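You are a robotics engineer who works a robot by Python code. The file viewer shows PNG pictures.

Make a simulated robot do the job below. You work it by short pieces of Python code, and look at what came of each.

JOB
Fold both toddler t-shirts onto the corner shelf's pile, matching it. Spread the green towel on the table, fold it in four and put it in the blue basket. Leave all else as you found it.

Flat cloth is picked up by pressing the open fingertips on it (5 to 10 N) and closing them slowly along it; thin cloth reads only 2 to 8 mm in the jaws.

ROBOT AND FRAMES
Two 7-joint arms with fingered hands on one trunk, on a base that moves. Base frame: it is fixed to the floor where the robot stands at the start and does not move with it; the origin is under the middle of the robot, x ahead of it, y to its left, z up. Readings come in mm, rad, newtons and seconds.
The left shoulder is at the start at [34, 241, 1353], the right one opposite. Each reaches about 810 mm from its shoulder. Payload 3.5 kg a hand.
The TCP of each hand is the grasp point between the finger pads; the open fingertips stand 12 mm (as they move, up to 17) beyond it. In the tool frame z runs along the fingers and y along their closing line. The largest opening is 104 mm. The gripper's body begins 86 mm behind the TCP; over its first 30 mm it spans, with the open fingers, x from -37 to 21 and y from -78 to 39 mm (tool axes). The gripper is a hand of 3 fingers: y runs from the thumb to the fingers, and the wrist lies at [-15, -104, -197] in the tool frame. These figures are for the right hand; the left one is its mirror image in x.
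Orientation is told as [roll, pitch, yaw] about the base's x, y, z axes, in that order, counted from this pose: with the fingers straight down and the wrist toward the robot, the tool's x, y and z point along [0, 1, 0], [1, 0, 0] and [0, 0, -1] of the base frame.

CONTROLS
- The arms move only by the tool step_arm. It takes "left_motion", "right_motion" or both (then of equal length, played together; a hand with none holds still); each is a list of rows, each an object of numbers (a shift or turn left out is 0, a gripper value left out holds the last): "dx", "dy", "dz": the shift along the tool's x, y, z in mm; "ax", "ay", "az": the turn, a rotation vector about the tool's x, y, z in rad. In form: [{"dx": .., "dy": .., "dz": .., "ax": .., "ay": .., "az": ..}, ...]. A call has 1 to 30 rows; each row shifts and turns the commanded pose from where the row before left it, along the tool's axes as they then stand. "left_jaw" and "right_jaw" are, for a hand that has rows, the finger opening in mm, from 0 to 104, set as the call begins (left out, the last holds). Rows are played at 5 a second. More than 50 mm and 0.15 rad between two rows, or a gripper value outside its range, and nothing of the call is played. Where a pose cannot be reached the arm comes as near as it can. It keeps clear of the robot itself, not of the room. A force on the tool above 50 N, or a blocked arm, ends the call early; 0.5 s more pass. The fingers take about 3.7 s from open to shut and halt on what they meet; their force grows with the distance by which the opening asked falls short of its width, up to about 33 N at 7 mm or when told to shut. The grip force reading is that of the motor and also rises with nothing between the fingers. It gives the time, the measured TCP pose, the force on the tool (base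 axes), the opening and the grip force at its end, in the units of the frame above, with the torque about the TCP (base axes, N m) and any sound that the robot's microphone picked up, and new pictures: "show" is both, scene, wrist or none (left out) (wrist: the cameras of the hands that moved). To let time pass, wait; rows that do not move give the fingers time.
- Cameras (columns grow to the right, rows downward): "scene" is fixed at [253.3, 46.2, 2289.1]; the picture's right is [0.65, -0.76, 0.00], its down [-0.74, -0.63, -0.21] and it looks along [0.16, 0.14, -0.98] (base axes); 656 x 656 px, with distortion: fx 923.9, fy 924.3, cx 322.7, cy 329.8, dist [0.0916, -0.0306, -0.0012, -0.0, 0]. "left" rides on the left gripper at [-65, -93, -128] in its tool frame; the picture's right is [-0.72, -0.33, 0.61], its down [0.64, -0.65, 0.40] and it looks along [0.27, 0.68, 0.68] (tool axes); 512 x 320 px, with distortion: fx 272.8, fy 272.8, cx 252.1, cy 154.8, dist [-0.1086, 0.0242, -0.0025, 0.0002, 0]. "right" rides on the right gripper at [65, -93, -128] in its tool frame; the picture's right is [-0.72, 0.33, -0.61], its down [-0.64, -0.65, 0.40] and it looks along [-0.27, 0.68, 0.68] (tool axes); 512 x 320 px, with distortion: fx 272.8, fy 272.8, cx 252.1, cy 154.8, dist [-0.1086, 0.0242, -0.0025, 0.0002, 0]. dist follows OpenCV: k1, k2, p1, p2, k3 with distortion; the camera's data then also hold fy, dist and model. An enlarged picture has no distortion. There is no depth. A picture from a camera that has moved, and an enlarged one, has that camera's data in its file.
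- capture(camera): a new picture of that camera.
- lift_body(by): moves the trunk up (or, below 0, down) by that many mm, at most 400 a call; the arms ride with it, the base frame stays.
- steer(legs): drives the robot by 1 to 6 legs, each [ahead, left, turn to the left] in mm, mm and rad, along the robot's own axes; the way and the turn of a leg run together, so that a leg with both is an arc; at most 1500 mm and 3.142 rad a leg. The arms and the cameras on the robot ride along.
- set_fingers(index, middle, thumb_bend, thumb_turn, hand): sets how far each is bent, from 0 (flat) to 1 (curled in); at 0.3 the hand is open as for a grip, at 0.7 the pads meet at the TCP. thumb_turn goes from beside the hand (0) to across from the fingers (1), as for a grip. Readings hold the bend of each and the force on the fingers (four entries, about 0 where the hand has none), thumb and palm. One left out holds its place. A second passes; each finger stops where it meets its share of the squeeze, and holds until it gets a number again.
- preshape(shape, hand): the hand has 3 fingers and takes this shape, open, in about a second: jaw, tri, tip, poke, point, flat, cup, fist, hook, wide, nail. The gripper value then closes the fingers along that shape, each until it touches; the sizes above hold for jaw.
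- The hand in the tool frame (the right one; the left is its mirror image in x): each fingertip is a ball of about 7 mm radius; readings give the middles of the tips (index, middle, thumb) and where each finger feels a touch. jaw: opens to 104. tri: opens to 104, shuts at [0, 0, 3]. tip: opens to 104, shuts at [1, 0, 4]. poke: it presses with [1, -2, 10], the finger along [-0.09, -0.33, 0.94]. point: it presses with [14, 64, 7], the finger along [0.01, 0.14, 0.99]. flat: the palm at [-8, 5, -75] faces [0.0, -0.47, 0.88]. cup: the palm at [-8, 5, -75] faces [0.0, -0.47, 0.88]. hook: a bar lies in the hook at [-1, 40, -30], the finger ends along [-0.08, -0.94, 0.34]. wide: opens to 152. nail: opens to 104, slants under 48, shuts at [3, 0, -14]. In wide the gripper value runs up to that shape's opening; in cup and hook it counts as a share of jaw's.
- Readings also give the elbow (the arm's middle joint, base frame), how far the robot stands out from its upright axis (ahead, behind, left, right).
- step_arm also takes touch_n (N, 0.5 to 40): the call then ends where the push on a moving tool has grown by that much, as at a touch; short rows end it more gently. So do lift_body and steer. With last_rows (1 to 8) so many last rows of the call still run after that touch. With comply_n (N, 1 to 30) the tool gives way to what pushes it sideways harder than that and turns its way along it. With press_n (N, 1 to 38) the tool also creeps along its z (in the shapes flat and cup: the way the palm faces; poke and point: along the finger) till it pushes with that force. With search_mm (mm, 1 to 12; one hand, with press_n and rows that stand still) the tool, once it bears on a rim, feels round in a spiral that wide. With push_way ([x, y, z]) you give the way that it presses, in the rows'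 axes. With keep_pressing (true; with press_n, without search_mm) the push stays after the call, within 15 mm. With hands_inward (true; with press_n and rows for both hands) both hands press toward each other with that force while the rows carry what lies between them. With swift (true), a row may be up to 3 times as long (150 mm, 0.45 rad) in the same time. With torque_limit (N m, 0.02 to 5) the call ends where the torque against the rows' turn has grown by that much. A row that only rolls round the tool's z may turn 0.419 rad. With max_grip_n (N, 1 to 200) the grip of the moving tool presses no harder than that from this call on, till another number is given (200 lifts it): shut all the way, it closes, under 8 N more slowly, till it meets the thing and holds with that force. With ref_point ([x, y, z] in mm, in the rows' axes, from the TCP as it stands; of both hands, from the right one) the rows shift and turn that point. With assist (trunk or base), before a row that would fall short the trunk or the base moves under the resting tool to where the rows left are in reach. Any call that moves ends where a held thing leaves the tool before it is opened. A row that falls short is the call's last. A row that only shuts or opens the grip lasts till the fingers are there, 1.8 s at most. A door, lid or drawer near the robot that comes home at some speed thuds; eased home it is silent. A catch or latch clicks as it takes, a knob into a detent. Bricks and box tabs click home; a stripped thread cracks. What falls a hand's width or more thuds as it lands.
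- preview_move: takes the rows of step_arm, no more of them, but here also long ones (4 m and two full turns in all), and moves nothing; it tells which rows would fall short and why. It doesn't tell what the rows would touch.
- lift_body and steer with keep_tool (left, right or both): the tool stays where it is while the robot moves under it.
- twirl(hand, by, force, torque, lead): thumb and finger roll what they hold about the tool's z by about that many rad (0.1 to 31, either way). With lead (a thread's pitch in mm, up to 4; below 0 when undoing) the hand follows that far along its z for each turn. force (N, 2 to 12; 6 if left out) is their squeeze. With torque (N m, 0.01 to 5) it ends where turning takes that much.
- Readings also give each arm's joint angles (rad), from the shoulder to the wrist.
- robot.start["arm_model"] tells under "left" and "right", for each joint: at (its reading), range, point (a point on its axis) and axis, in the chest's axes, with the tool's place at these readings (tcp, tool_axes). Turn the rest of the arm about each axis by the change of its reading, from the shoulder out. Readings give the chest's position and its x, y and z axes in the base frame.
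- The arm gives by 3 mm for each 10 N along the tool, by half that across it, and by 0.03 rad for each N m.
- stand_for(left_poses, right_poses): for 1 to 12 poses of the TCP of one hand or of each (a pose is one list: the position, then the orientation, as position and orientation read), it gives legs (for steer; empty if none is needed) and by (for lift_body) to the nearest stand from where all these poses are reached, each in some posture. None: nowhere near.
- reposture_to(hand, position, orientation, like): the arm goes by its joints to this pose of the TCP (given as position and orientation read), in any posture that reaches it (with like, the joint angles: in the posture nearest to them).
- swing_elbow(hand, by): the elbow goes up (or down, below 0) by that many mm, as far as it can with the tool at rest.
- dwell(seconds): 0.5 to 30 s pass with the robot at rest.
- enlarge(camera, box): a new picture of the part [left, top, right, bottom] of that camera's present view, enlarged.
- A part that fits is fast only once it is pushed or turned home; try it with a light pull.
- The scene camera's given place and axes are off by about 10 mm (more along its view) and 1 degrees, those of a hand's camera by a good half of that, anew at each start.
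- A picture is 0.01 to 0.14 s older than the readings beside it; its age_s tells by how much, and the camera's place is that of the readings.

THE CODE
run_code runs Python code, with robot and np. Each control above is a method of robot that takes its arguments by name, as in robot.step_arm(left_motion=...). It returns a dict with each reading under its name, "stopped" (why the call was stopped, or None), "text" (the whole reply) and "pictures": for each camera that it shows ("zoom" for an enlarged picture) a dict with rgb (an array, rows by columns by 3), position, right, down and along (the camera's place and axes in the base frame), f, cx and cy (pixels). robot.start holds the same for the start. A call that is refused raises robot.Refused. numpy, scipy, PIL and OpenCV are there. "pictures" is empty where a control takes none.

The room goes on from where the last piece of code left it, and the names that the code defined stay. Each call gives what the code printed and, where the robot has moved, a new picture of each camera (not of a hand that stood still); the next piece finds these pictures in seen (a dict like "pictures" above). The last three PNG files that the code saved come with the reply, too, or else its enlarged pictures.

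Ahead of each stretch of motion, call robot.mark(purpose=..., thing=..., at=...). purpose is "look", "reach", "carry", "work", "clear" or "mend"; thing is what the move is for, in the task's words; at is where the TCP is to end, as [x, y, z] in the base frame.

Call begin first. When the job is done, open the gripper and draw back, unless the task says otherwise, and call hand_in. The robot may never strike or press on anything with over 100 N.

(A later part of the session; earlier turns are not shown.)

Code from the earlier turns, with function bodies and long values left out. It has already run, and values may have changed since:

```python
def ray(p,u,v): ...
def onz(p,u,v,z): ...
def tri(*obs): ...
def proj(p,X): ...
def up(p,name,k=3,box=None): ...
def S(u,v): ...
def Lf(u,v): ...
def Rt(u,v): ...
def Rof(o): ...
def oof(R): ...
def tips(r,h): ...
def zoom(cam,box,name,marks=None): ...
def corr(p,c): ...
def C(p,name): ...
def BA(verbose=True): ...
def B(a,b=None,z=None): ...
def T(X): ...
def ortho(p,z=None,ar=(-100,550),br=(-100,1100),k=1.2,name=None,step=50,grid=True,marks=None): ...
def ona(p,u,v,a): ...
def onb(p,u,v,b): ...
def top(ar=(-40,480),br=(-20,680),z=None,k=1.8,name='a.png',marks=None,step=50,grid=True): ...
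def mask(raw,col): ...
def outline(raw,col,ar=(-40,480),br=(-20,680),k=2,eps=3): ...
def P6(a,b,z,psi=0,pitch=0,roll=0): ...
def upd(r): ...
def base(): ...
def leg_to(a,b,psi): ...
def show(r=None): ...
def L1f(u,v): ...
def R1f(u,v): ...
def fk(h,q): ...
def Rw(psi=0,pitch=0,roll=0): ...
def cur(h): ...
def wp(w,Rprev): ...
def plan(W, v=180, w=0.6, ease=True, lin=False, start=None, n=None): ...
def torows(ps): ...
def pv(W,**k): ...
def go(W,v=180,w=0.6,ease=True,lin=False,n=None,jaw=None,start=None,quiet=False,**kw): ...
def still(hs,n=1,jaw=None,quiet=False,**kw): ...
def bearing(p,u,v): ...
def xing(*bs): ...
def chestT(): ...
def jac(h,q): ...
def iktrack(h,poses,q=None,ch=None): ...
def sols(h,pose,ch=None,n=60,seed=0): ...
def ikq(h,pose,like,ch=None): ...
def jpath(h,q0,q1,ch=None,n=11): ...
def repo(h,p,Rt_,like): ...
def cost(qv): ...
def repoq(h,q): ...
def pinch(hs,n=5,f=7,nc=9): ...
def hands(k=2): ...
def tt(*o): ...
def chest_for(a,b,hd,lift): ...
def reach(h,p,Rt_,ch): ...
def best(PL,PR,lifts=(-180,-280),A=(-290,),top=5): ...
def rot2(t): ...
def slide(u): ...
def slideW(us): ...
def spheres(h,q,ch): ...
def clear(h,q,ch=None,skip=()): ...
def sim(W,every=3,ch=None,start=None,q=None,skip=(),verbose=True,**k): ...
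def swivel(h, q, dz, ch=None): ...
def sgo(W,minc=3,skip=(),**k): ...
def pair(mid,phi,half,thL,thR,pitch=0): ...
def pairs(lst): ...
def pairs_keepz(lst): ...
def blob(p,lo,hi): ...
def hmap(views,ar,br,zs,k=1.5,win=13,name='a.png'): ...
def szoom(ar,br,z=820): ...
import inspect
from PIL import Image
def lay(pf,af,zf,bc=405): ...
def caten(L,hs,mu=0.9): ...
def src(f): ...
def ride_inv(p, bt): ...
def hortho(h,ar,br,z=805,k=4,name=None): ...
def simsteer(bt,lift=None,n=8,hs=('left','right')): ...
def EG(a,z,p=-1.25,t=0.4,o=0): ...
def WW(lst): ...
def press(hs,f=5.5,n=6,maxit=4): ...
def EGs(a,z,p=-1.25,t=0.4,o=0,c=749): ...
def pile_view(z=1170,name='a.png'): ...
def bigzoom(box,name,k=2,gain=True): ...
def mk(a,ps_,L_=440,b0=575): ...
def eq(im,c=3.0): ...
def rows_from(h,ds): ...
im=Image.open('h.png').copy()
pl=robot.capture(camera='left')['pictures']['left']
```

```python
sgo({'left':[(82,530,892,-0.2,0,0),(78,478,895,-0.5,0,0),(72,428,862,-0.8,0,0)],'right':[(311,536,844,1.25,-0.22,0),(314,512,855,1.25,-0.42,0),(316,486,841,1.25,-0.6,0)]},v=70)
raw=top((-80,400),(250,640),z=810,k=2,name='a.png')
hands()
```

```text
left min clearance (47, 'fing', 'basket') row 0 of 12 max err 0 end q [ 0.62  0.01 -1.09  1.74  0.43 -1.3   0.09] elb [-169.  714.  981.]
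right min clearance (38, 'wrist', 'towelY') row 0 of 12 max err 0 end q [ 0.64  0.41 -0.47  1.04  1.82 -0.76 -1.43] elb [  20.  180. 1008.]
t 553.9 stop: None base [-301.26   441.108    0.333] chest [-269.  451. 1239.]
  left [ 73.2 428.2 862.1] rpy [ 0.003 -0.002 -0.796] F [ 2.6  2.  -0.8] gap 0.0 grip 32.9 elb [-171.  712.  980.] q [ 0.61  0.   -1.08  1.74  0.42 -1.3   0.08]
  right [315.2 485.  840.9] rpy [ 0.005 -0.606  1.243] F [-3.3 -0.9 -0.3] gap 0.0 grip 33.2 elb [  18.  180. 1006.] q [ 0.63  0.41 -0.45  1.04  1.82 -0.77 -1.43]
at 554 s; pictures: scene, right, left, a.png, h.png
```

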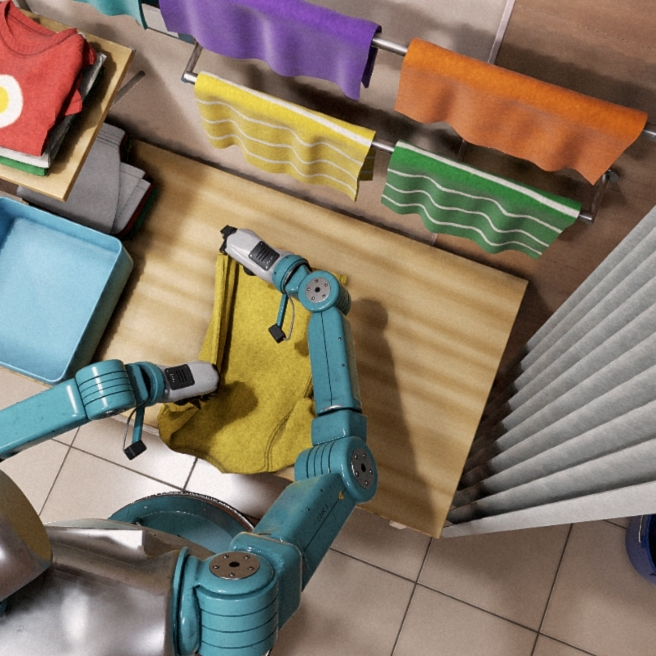

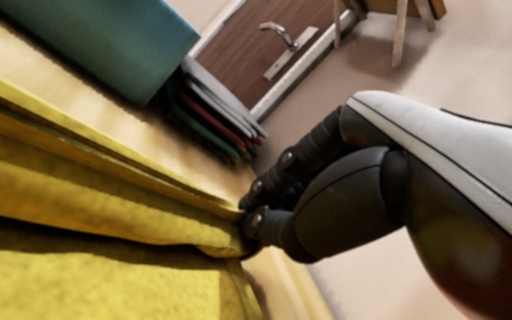

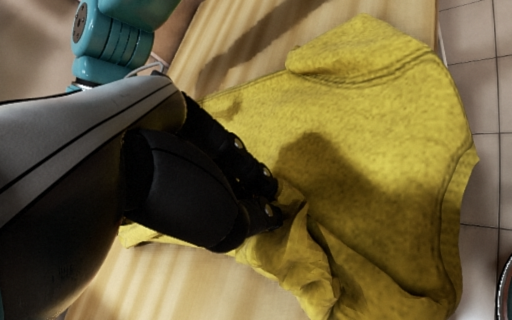

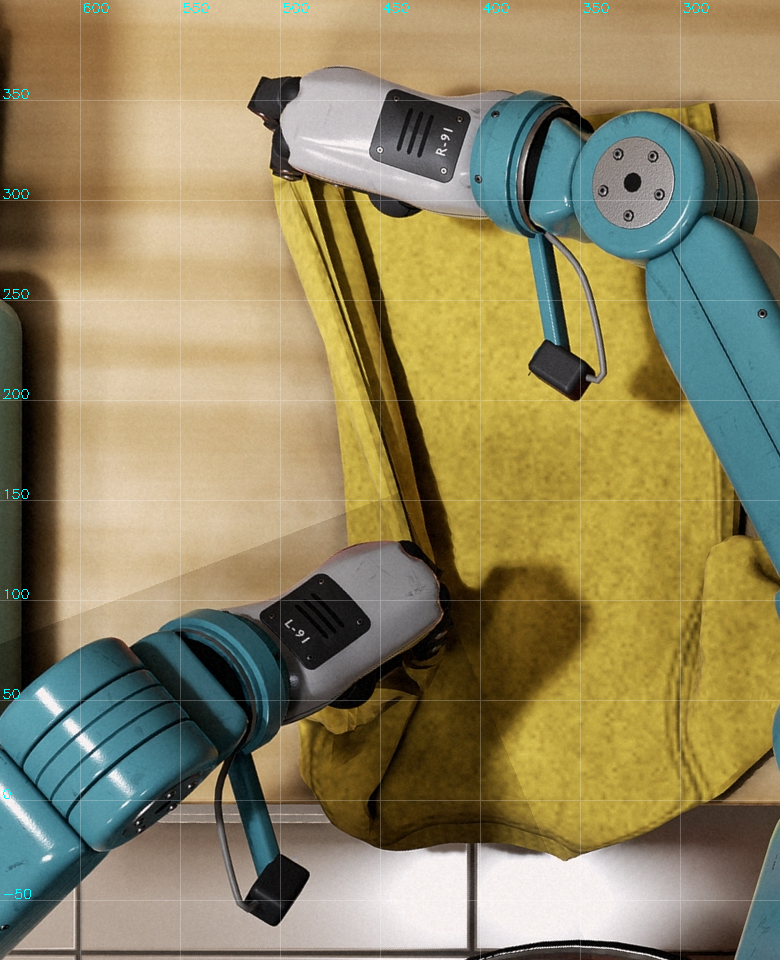

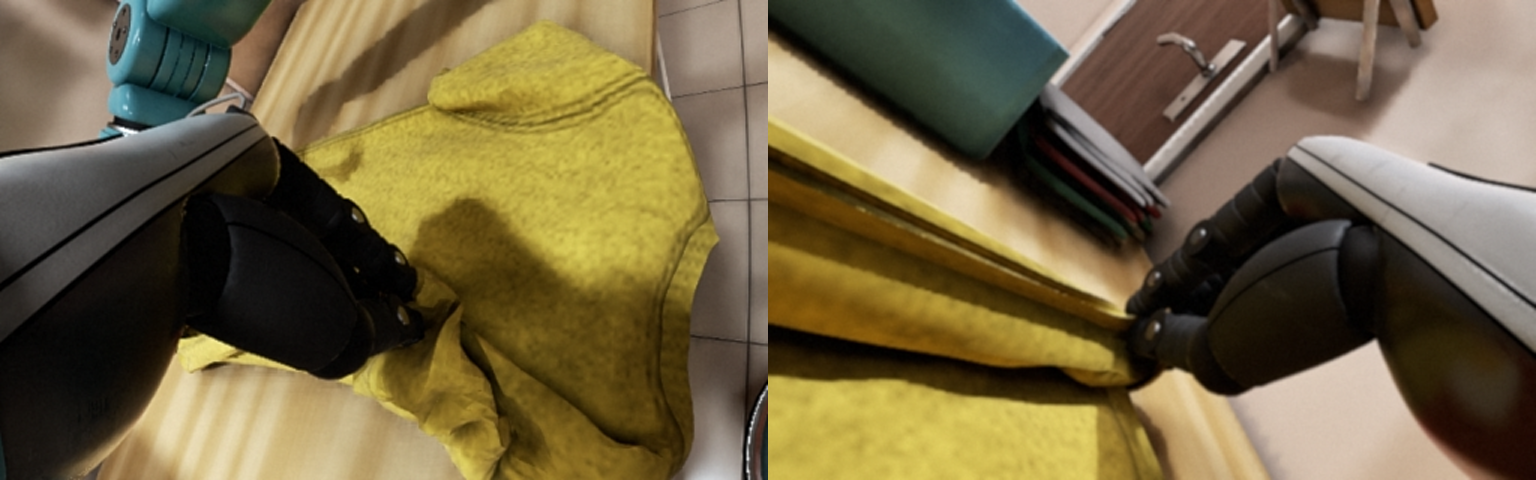

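```python
robot.mark(purpose='mend',thing='yellow t-shirt (smooth the left flap)',at=list(B(84,525,860)))
sgo({'left':[(82,468,892,-0.6,0,0),(85,505,882,-0.4,0,0),(85,530,856,-0.3,0,0)],'right':[(312,502,860,1.25,-0.45,0),(311,522,850,1.25,-0.3,0),(310,536,834,1.25,-0.2,0)]},v=70)
raw=top((-80,400),(250,640),z=810,k=2,name='a.png')
hands()
```

```text
left min clearance (70, 'thumb', 'basket') row 10 of 10 max err 0 end q [ 0.49  0.15 -0.94  1.91  0.17 -1.4   0.41] elb [-213.  746.  964.]
right min clearance (48, 'wrist', 'towelY') row 9 of 10 max err 0 end q [ 0.91  0.36 -0.84  1.02  1.3  -0.78 -0.73] elb [  66.  222. 1049.]
t 556.4 stop: None base [-301.26   441.108    0.333] chest [-269.  451. 1239.]
  left [ 84.1 530.  855.2] rpy [-0.003  0.002 -0.3  ] F [-0.4  0.4  0.6] gap 0.0 grip 32.9 elb [-212.  748.  964.] q [ 0.5   0.15 -0.95  1.91  0.18 -1.4   0.42]
  right [311.  537.3 833.9] rpy [ 0.002 -0.199  1.253] F [ 0.8  0.4 -0.2] gap 0.0 grip 33.3 elb [  68.  223. 1051.] q [ 0.92  0.35 -0.85  1.01  1.32 -0.78 -0.74]
at 557 s; pictures: scene, right, left, a.png, h.png
```

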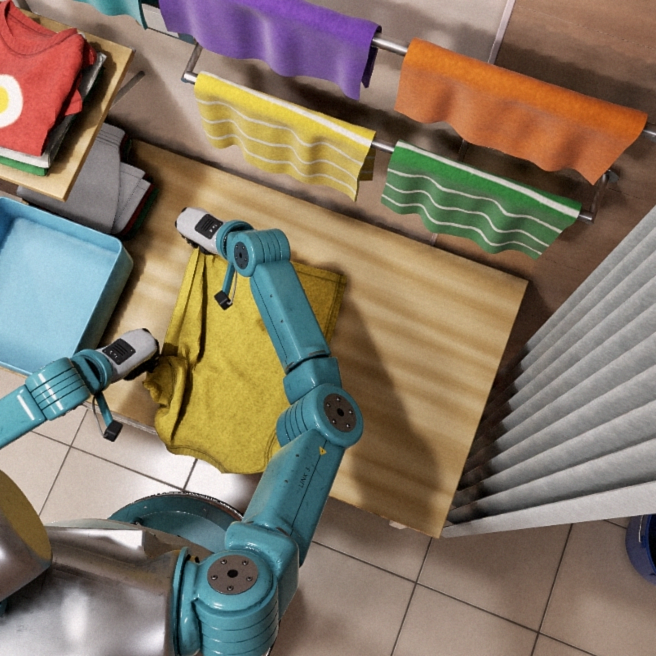

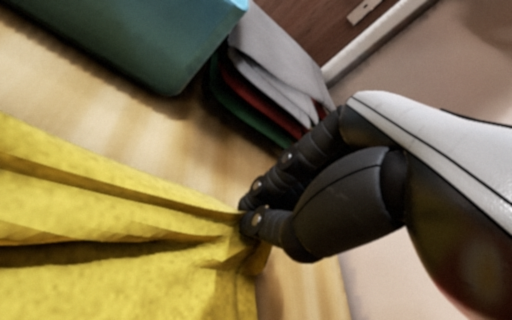

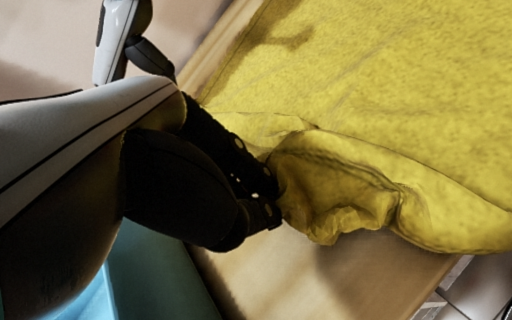

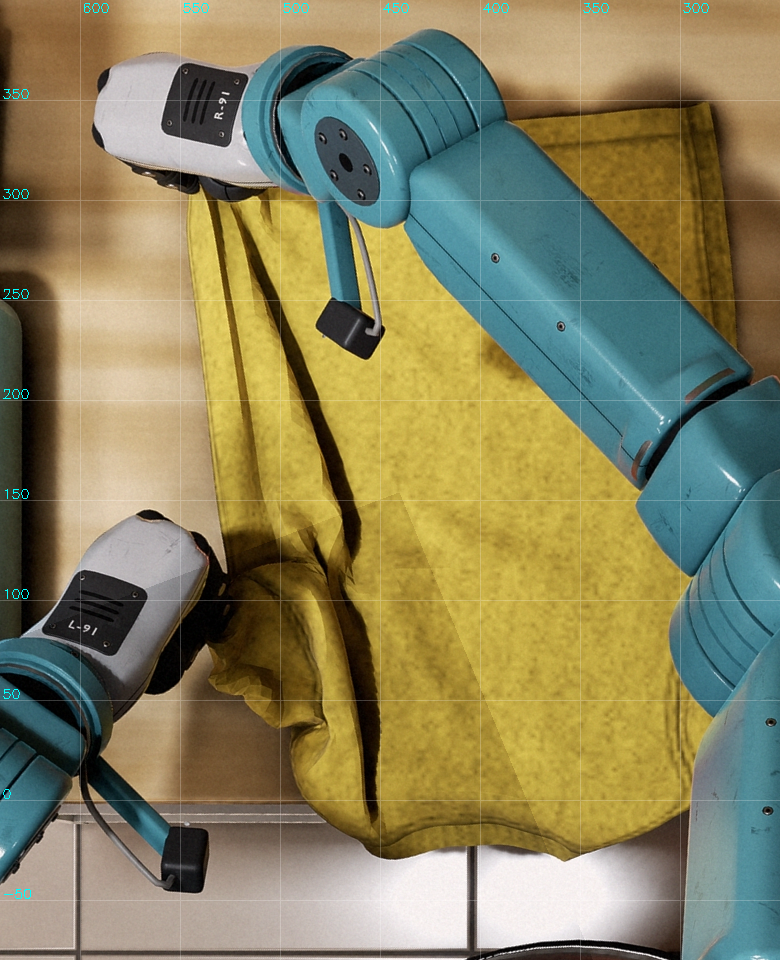

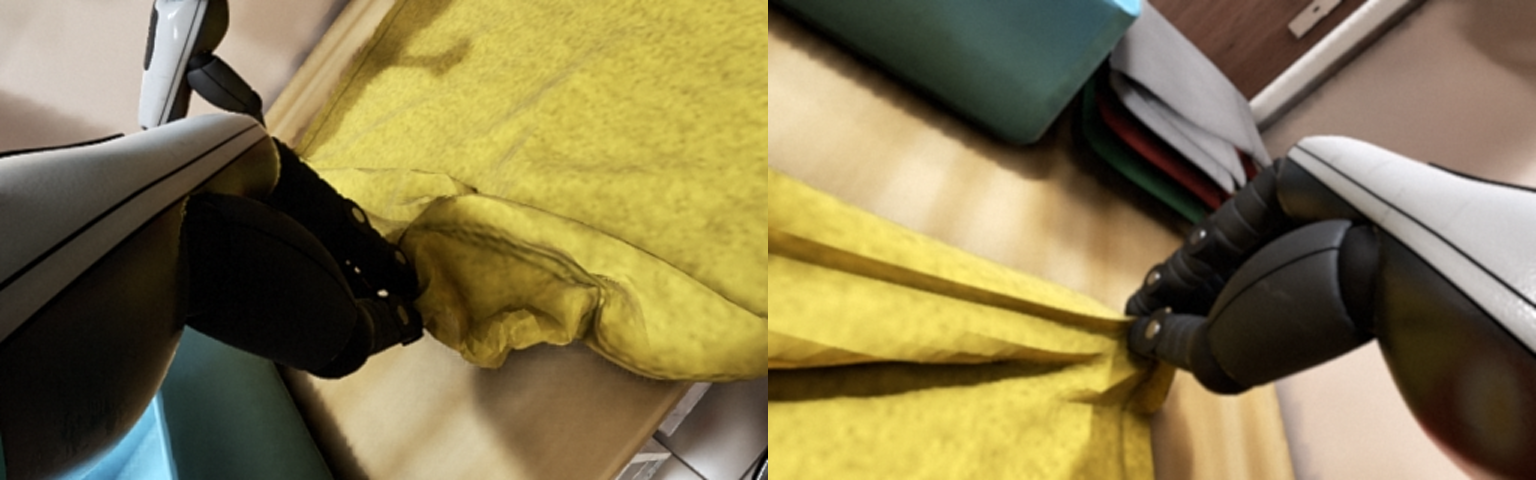

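```python
sgo({'left':[(84,558,848,-0.2,0,0),(82,580,838,-0.1,0,0)],'right':[(307,548,829,1.25,-0.12,0),(306,556,824,1.25,-0.05,0)]},v=60,minc=0)
raw=top((-80,400),(250,640),z=810,k=2,name='a.png')
hands()
```

```text
left min clearance (24, 'hand', 'basket') row 6 of 6 max err 0 end q [ 0.42  0.22 -0.89  1.94  0.08 -1.39  0.54] elb [-238.  764.  958.]
right min clearance (39, 'wrist', 'towelY') row 6 of 6 max err 0 end q [ 1.01  0.25 -0.94  0.88  1.2  -0.85 -0.62] elb [  77.  262. 1067.]
t 558.9 stop: None base [-301.26   441.108    0.333] chest [-269.  451. 1239.]
  left [ 82.1 579.9 838. ] rpy [ 0.002  0.007 -0.104] F [1.2 2.  0.7] gap 0.0 grip 33.3 elb [-237.  762.  958.] q [ 0.42  0.22 -0.88  1.93  0.09 -1.4   0.53]
  right [305.4 555.1 823.5] rpy [-0.005 -0.047  1.248] F [ 0.1 -0.3 -0.6] gap 0.0 grip 33.0 elb [  76.  260. 1066.] q [ 1.01  0.25 -0.94  0.88  1.19 -0.85 -0.61]
at 561 s; pictures: scene, right, left, a.png, h.png
```

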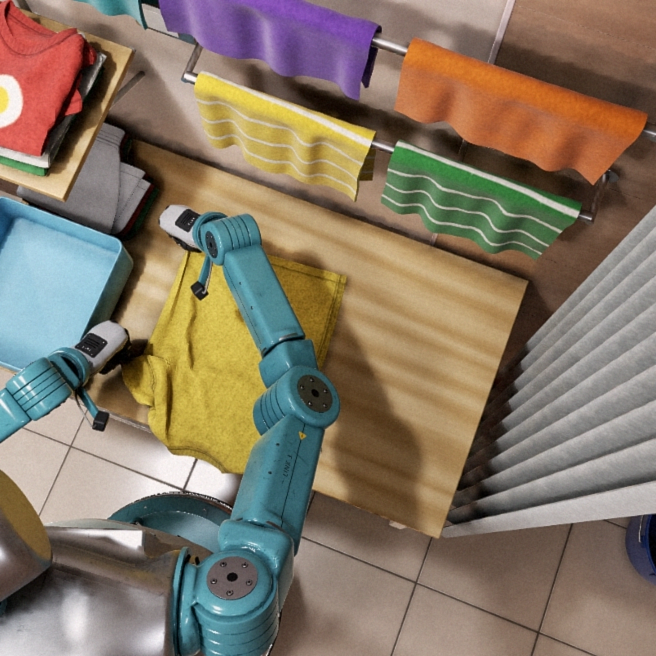

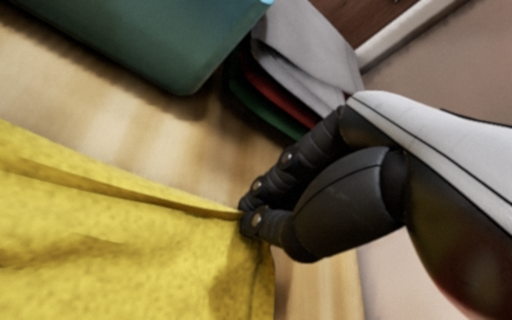

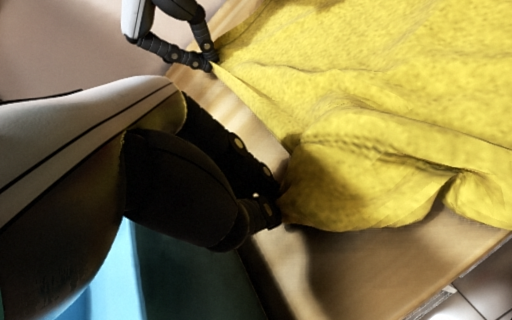

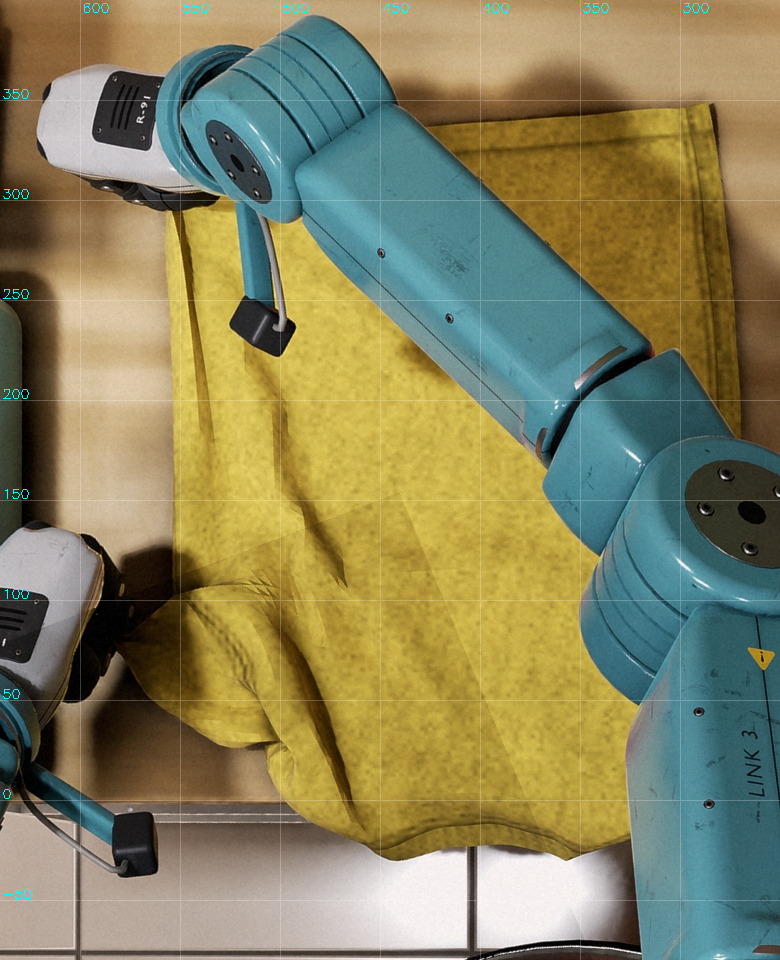

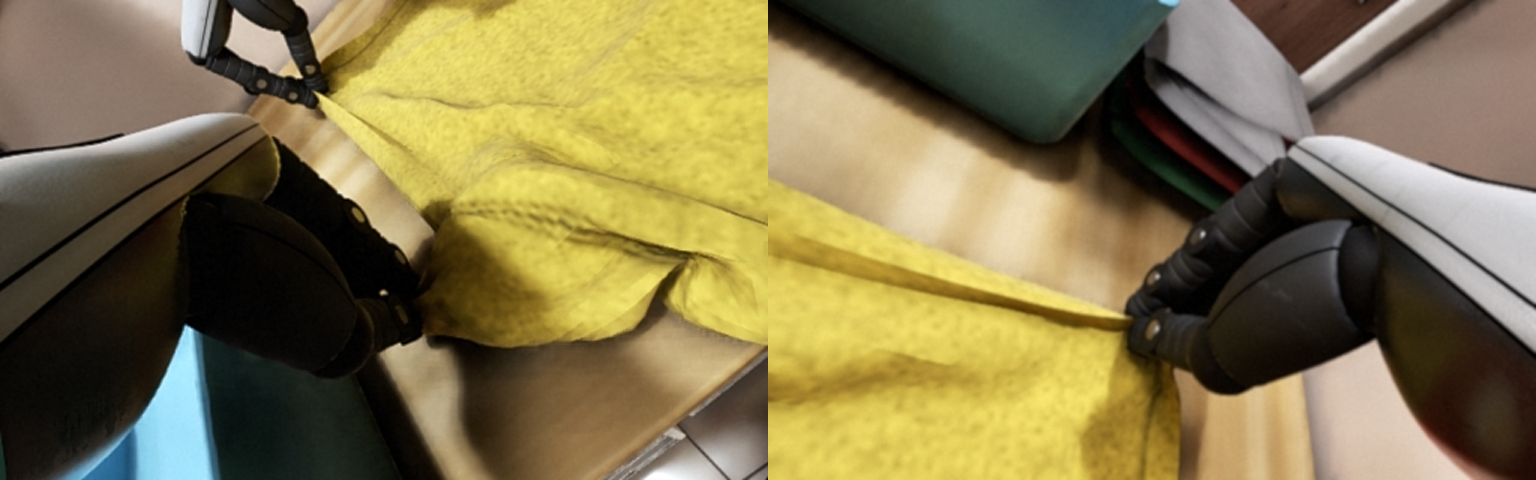

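```python
sgo({'left':[(114,590,840,-0.1,0,0)]},v=50,minc=0)
raw=top((-80,250),(350,640),z=810,k=2.6,name='a.png')
hands()
```

```text
left min clearance (16, 'thumb', 'basket') row 5 of 5 max err 0 end q [ 0.49  0.19 -0.85  1.83  0.13 -1.35  0.5 ] elb [-216.  762.  966.]
t 564.6 stop: None base [-301.26   441.108    0.333] chest [-269.  451. 1239.]
  left [113.8 590.5 840.1] rpy [-0.002 -0.002 -0.096] F [-0.9  0.8  1.2] gap 0.0 grip 32.7 elb [-217.  762.  965.] q [ 0.49  0.19 -0.85  1.83  0.13 -1.35  0.5 ]
  right [305.4 555.1 823.9] rpy [-0.005 -0.047  1.248] F [-0.  -0.7 -0.9] gap 0.0 grip 33.1 elb [  76.  260. 1066.] q [ 1.01  0.25 -0.94  0.89  1.19 -0.85 -0.61]
at 565 s; pictures: scene, left, a.png, h.png
```

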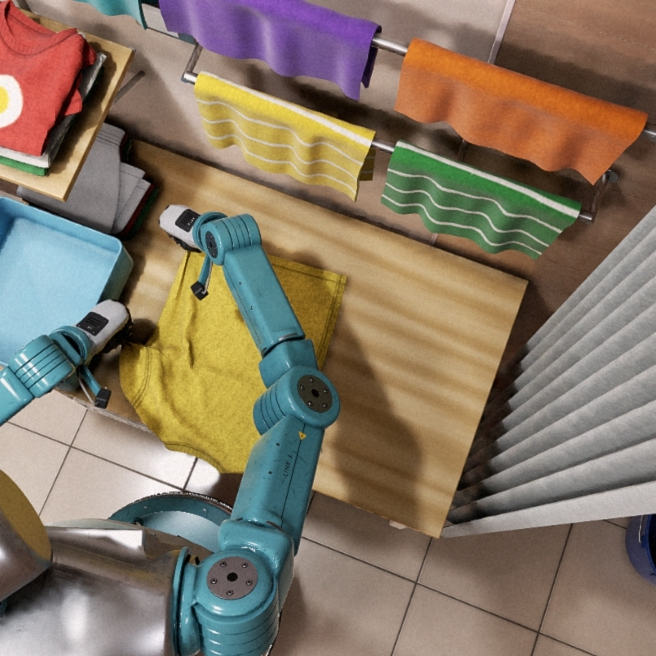

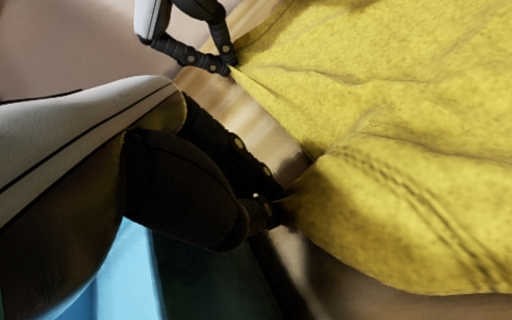

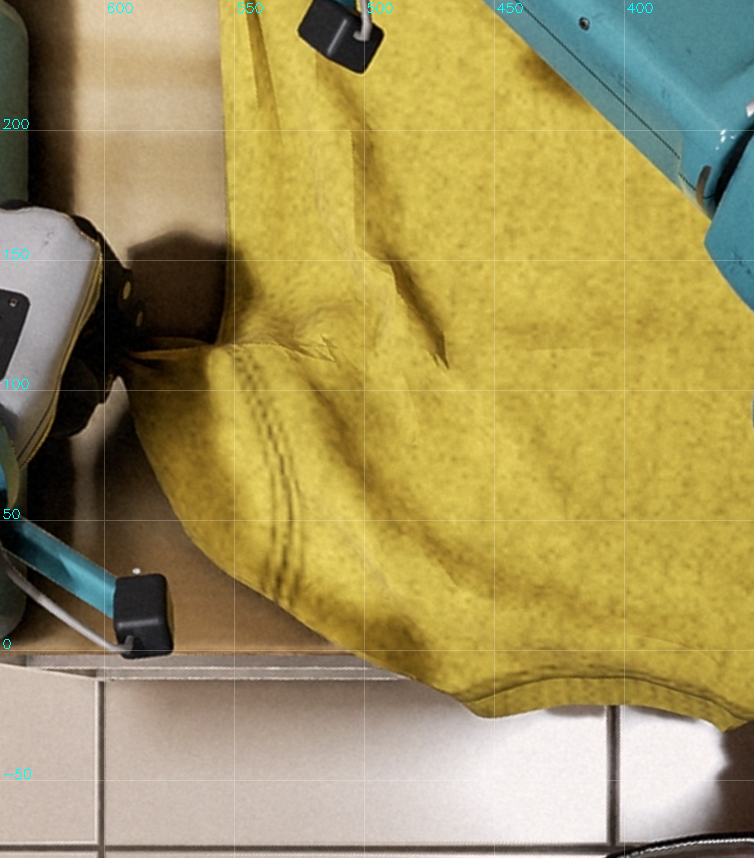

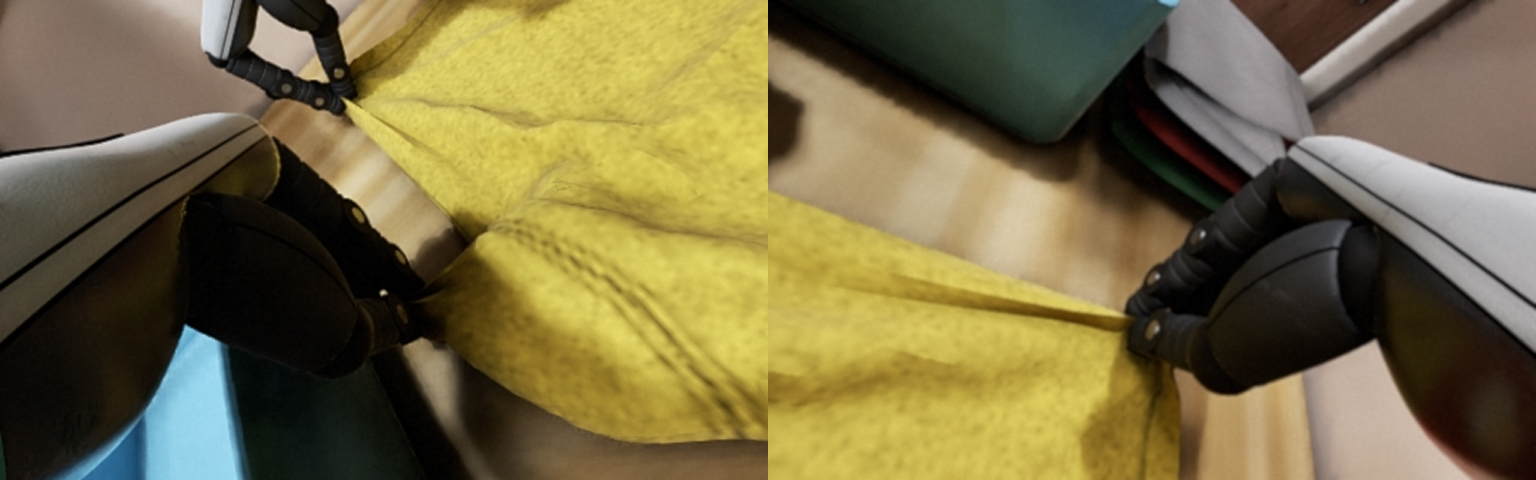

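```python
robot.mark(purpose='work',thing='yellow t-shirt (fold left side in)',at=list(B(112,412,826)))
sgo({'left':[(114,565,868,-0.15,0,0),(114,520,898,-0.25,0,0),(114,470,895,-0.35,0,0),(113,432,864,-0.45,0,0)],'right':[(306,546,835,1.25,-0.15,0),(306,524,852,1.25,-0.3,0),(307,498,853,1.25,-0.45,0),(307,478,841,1.25,-0.6,0)]},v=70,minc=0)
raw=top((-80,400),(250,640),z=810,k=2,name='a.png')
hands()
```

```text
left min clearance (16, 'fing', 'basket') row 0 of 15 max err 0 end q [ 0.61 -0.1  -1.05  1.63  0.18 -1.35  0.37] elb [-162.  683.  983.]
right min clearance (40, 'wrist', 'towelY') row 0 of 15 max err 0 end q [ 0.6   0.46 -0.49  1.11  1.84 -0.74 -1.41] elb [  13.  166. 1005.]
t 568.1 stop: None base [-301.26   441.108    0.333] chest [-269.  451. 1239.]
  left [112.5 431.3 864. ] rpy [ 0.002  0.    -0.448] F [-0.5 -0.   0.5] gap 0.0 grip 33.0 elb [-132.  716. 1009.] q [ 0.78 -0.02 -1.24  1.63  0.3  -1.3   0.58]
  right [307.2 478.6 840.6] rpy [ 0.002 -0.6    1.25 ] F [ 0.1 -0.3 -0.1] gap 0.0 grip 32.8 elb [  13.  169. 1006.] q [ 0.6   0.44 -0.48  1.1   1.83 -0.75 -1.42]
at 568 s; pictures: scene, right, left, a.png, h.png
```

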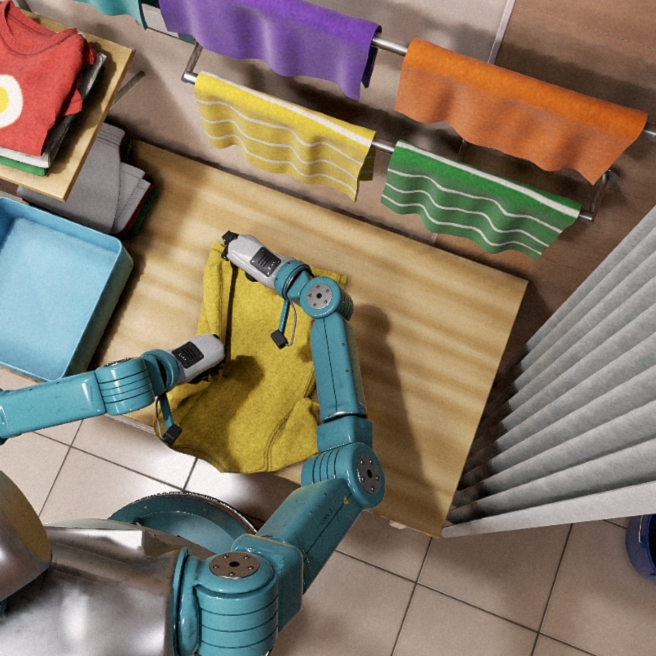

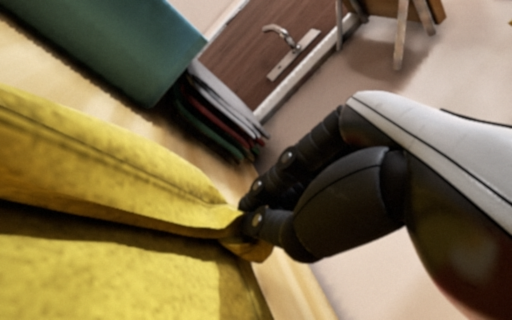

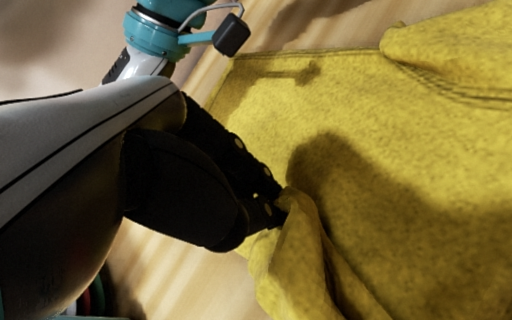

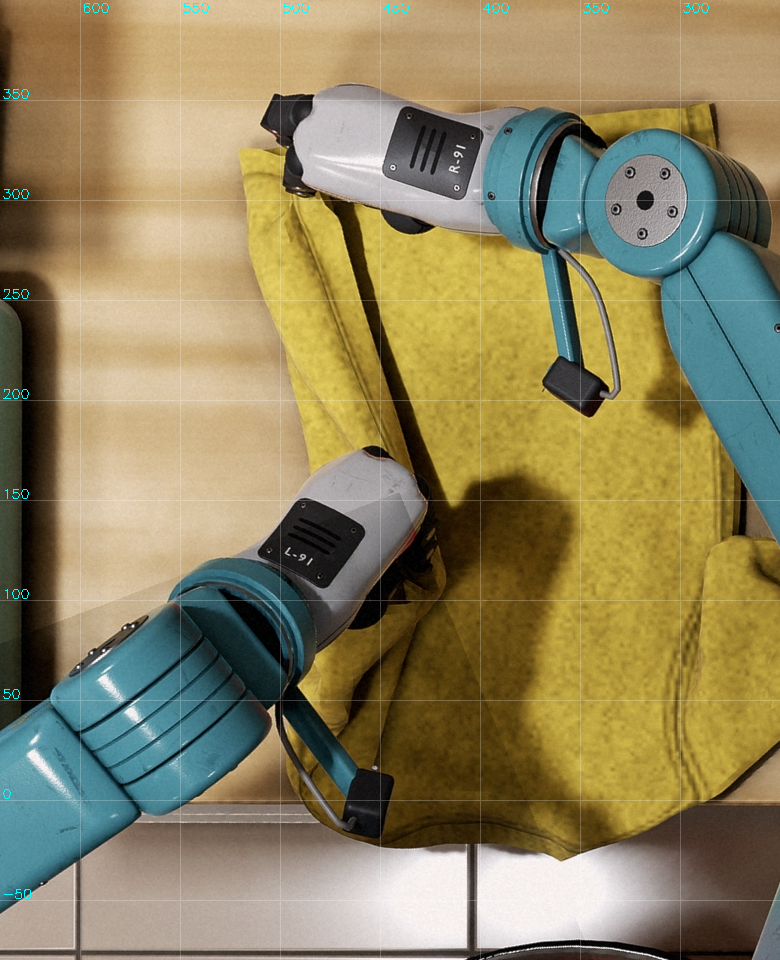

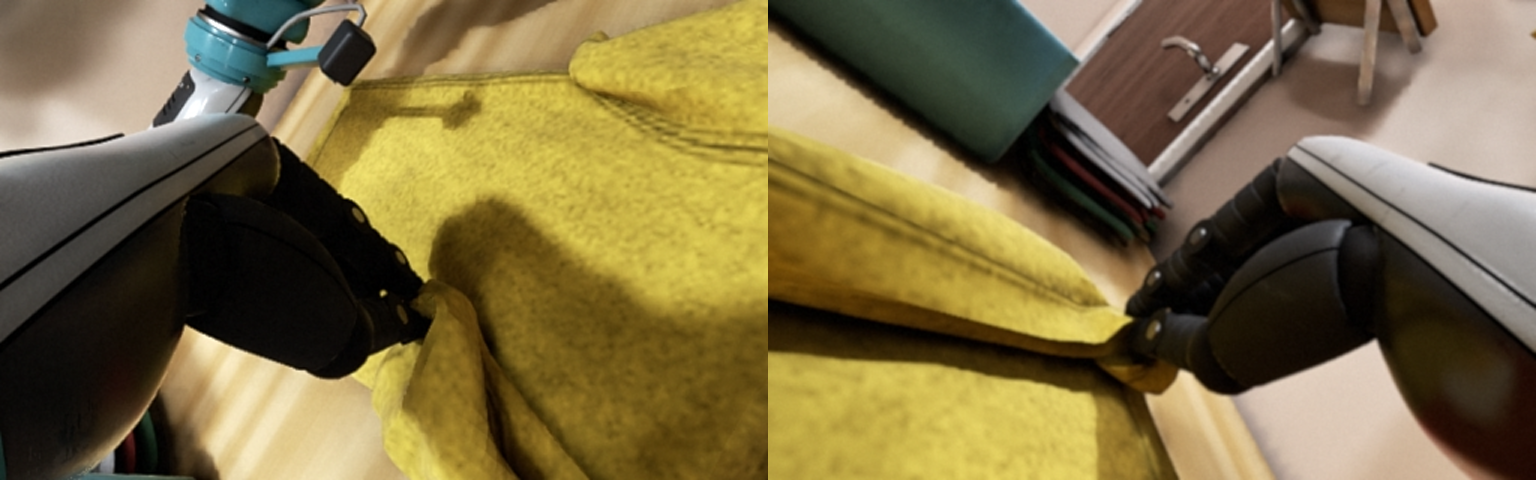

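```python
show()
top((-60,460),(180,640),805,2,'t0.png',50)
import inspect
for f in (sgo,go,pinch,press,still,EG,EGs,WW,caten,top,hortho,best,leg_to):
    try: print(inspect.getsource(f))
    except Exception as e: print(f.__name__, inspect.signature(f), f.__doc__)
```

```text
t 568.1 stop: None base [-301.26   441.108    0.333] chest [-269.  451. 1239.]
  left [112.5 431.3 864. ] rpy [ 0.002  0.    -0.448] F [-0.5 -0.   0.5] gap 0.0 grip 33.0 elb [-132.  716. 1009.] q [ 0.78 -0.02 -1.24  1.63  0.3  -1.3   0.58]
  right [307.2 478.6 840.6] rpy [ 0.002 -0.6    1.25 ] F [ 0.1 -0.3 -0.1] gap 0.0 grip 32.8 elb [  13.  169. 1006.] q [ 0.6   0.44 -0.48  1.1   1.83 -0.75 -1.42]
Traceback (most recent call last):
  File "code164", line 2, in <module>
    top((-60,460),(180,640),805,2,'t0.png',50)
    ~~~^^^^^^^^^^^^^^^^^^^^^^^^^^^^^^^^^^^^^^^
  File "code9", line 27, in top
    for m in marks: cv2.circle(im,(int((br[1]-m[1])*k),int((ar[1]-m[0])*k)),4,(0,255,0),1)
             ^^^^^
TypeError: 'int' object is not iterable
at 568 s; pictures: 861_zoom.png, 862_zoom.png, 863_zoom.png
```

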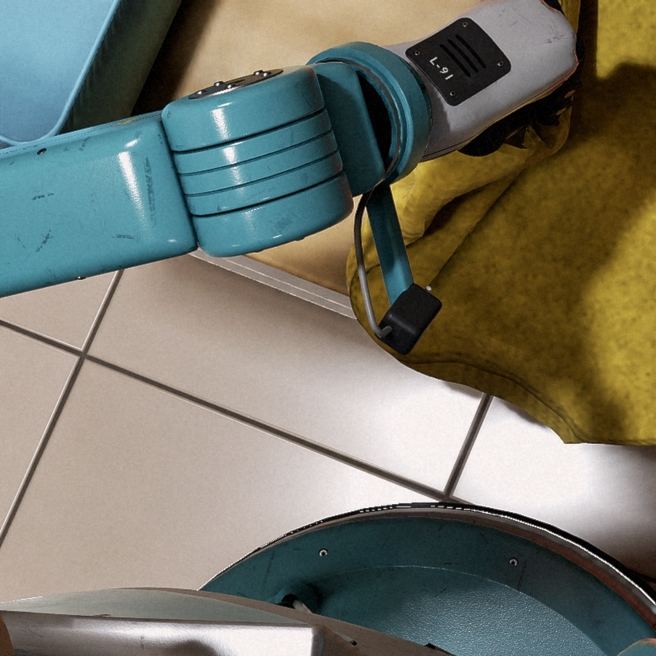

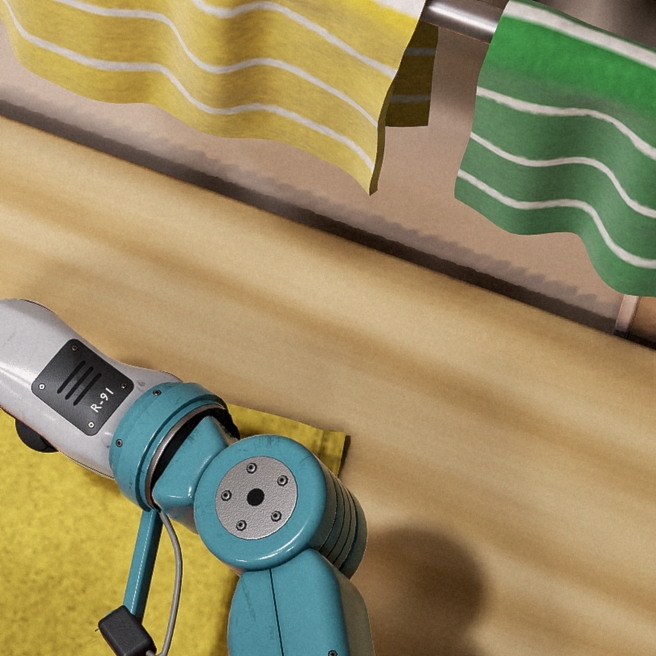

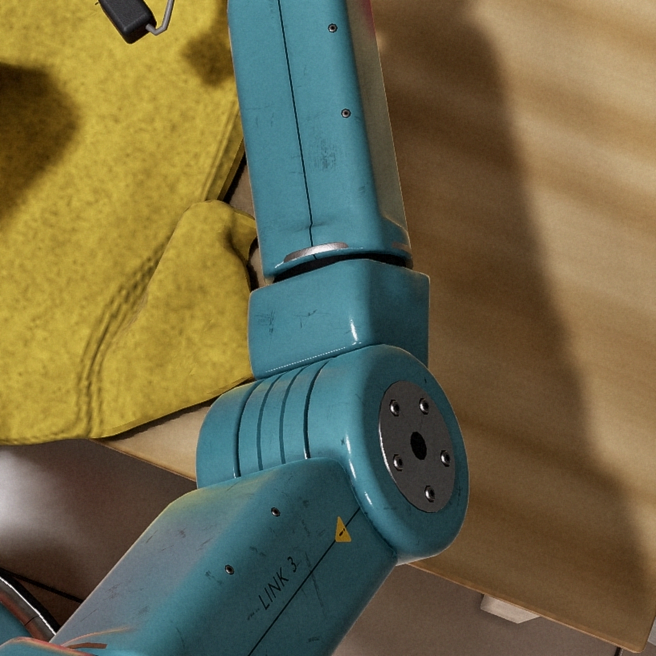

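```python
import inspect
robot.mark(purpose='work',thing='yellow t-shirt',at=list(B(112,420,826)))
r=sgo({'left':[(112,420,828,-0.45,0,0)],'right':[(307,462,825,1.25,-0.68,0)]},v=70)
top((-60,420),(200,620),805,2,'a.png')
hands()
```

```text
left min clearance (67, 'fore', 'basket') row 4 of 4 max err 0 end q [ 0.74 -0.05 -1.28  1.52  0.26 -1.19  0.59] elb [-140.  704. 1001.]
right min clearance (44, 'cam', 'table') row 4 of 4 max err 0 end q [ 0.56  0.4  -0.37  0.98  1.96 -0.84 -1.65] elb [  4. 175. 997.]
t 569.5 stop: None base [-301.26   441.108    0.333] chest [-269.  451. 1239.]
  left [111.8 420.6 828.5] rpy [ 0.004  0.    -0.455] F [-1.4 -0.3  0.2] gap 0.0 grip 32.9 elb [-127.  715. 1012.] q [ 0.81 -0.03 -1.35  1.52  0.3  -1.18  0.66]
  right [307.  462.4 825.1] rpy [-0.003 -0.683  1.254] F [-0.1 -0.3 -0.1] gap 0.0 grip 33.2 elb [  5. 175. 997.] q [ 0.56  0.4  -0.36  0.98  1.96 -0.84 -1.65]
at 571 s; pictures: scene, right, left, a.png, h.png
```

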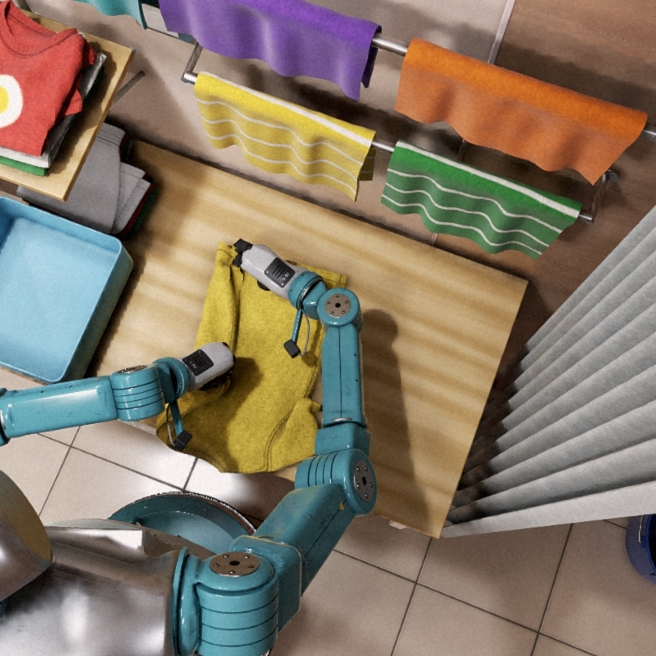

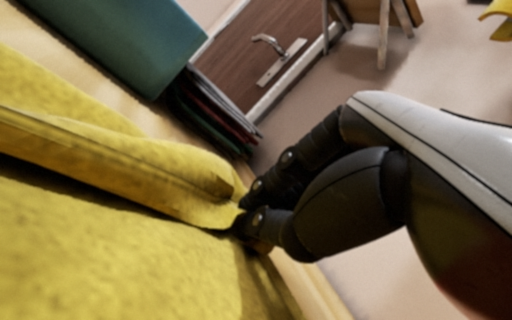

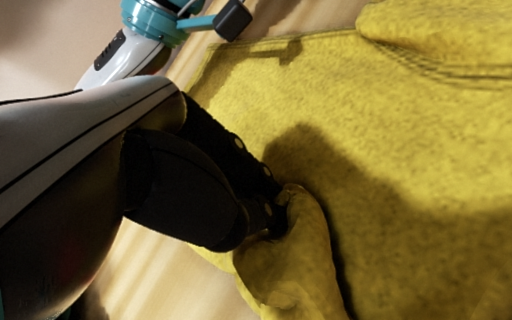

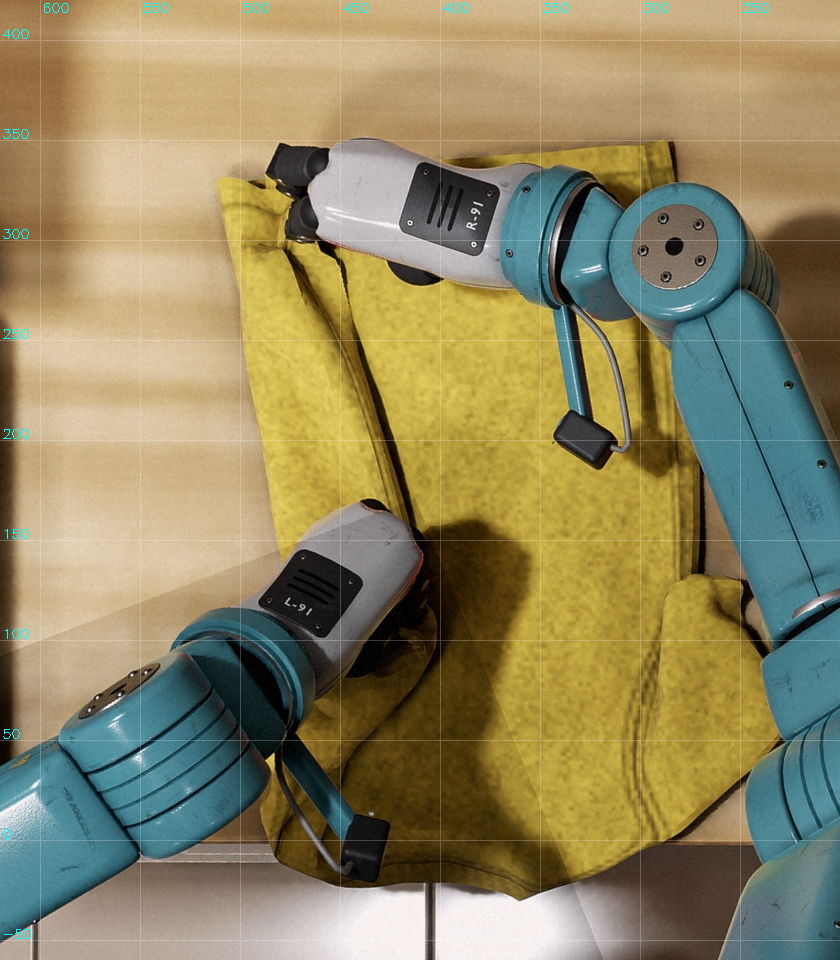

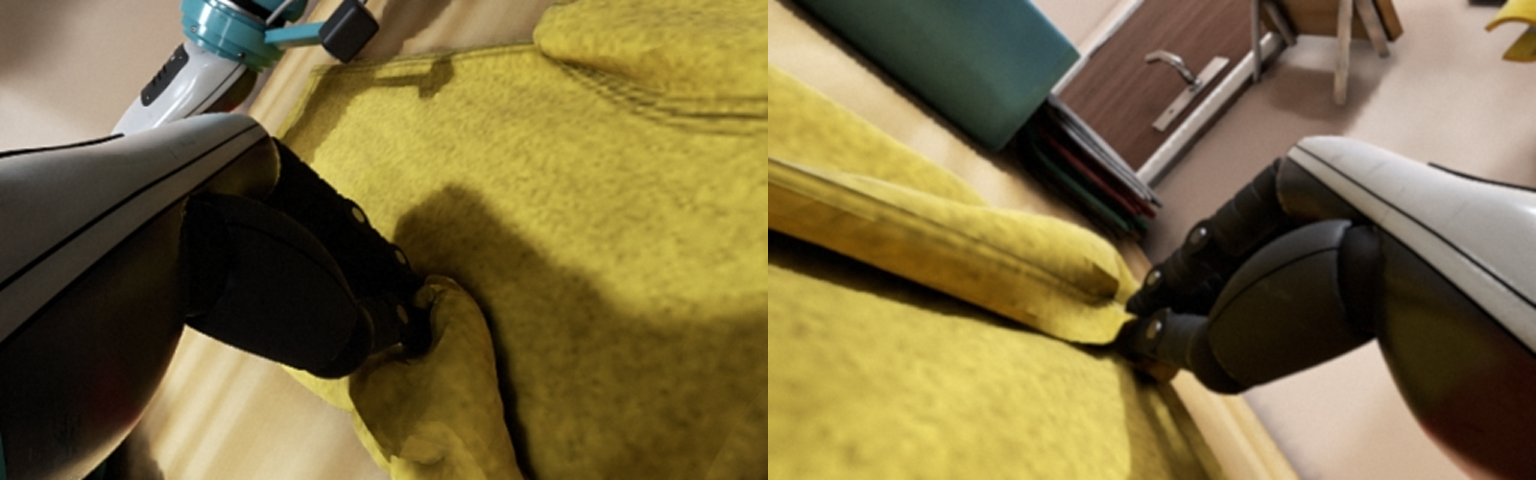

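```python
robot.mark(purpose='clear',thing='yellow t-shirt',at=list(B(150,420,920)))
r=sgo({'left':[(112,420,832,-0.45,0,0)],'right':[(307,461,830,1.25,-0.68,0)]},n=5,ease=False,jaw=28,quiet=True)
r=sgo({'left':[(112,418,862,-0.45,0,0),(135,425,925,-0.5,0,0)],'right':[(303,448,858,1.25,-0.66,0),(240,330,930,1.0,-0.35,0)]},v=150)
top((-60,420),(200,620),805,2,'a.png')
hands()
```

```text
left min clearance (68, 'fore', 'basket') row 0 of 5 max err 0 end q [ 0.81 -0.03 -1.35  1.53  0.31 -1.18  0.66] elb [-127.  714. 1013.]
right min clearance (44, 'cam', 'table') row 0 of 5 max err 0 end q [ 0.56  0.42 -0.37  1.01  1.95 -0.83 -1.62] elb [  4. 171. 997.]
left min clearance (71, 'fore', 'basket') row 0 of 8 max err 0 end q [ 1.03 -0.04 -1.28  1.62  0.53 -1.33  0.63] elb [ -84.  726. 1062.]
right min clearance (17, 'elbow', 'curtain') row 7 of 8 max err 0 end q [ 0.31  1.18 -0.49  1.95  1.34 -0.5  -0.27] elb [ -35.  -12. 1116.]
t 574.9 stop: None base [-301.26   441.108    0.333] chest [-269.  451. 1238.]
  left [135.7 424.6 925. ] rpy [-0.003  0.005 -0.504] F [-0.9  0.7  0.3] gap 28.1 grip 0.1 elb [ -71.  737. 1085.] q [ 1.13 -0.02 -1.39  1.61  0.61 -1.26  0.72]
  right [239.5 331.  929.5] rpy [-0.002 -0.354  1.   ] F [-0.4 -0.7 -1.5] gap 27.5 grip 0.0 elb [ -34.  -13. 1117.] q [ 0.32  1.18 -0.5   1.96  1.34 -0.49 -0.26]
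at 575 s; pictures: scene, right, left, a.png, h.png
```

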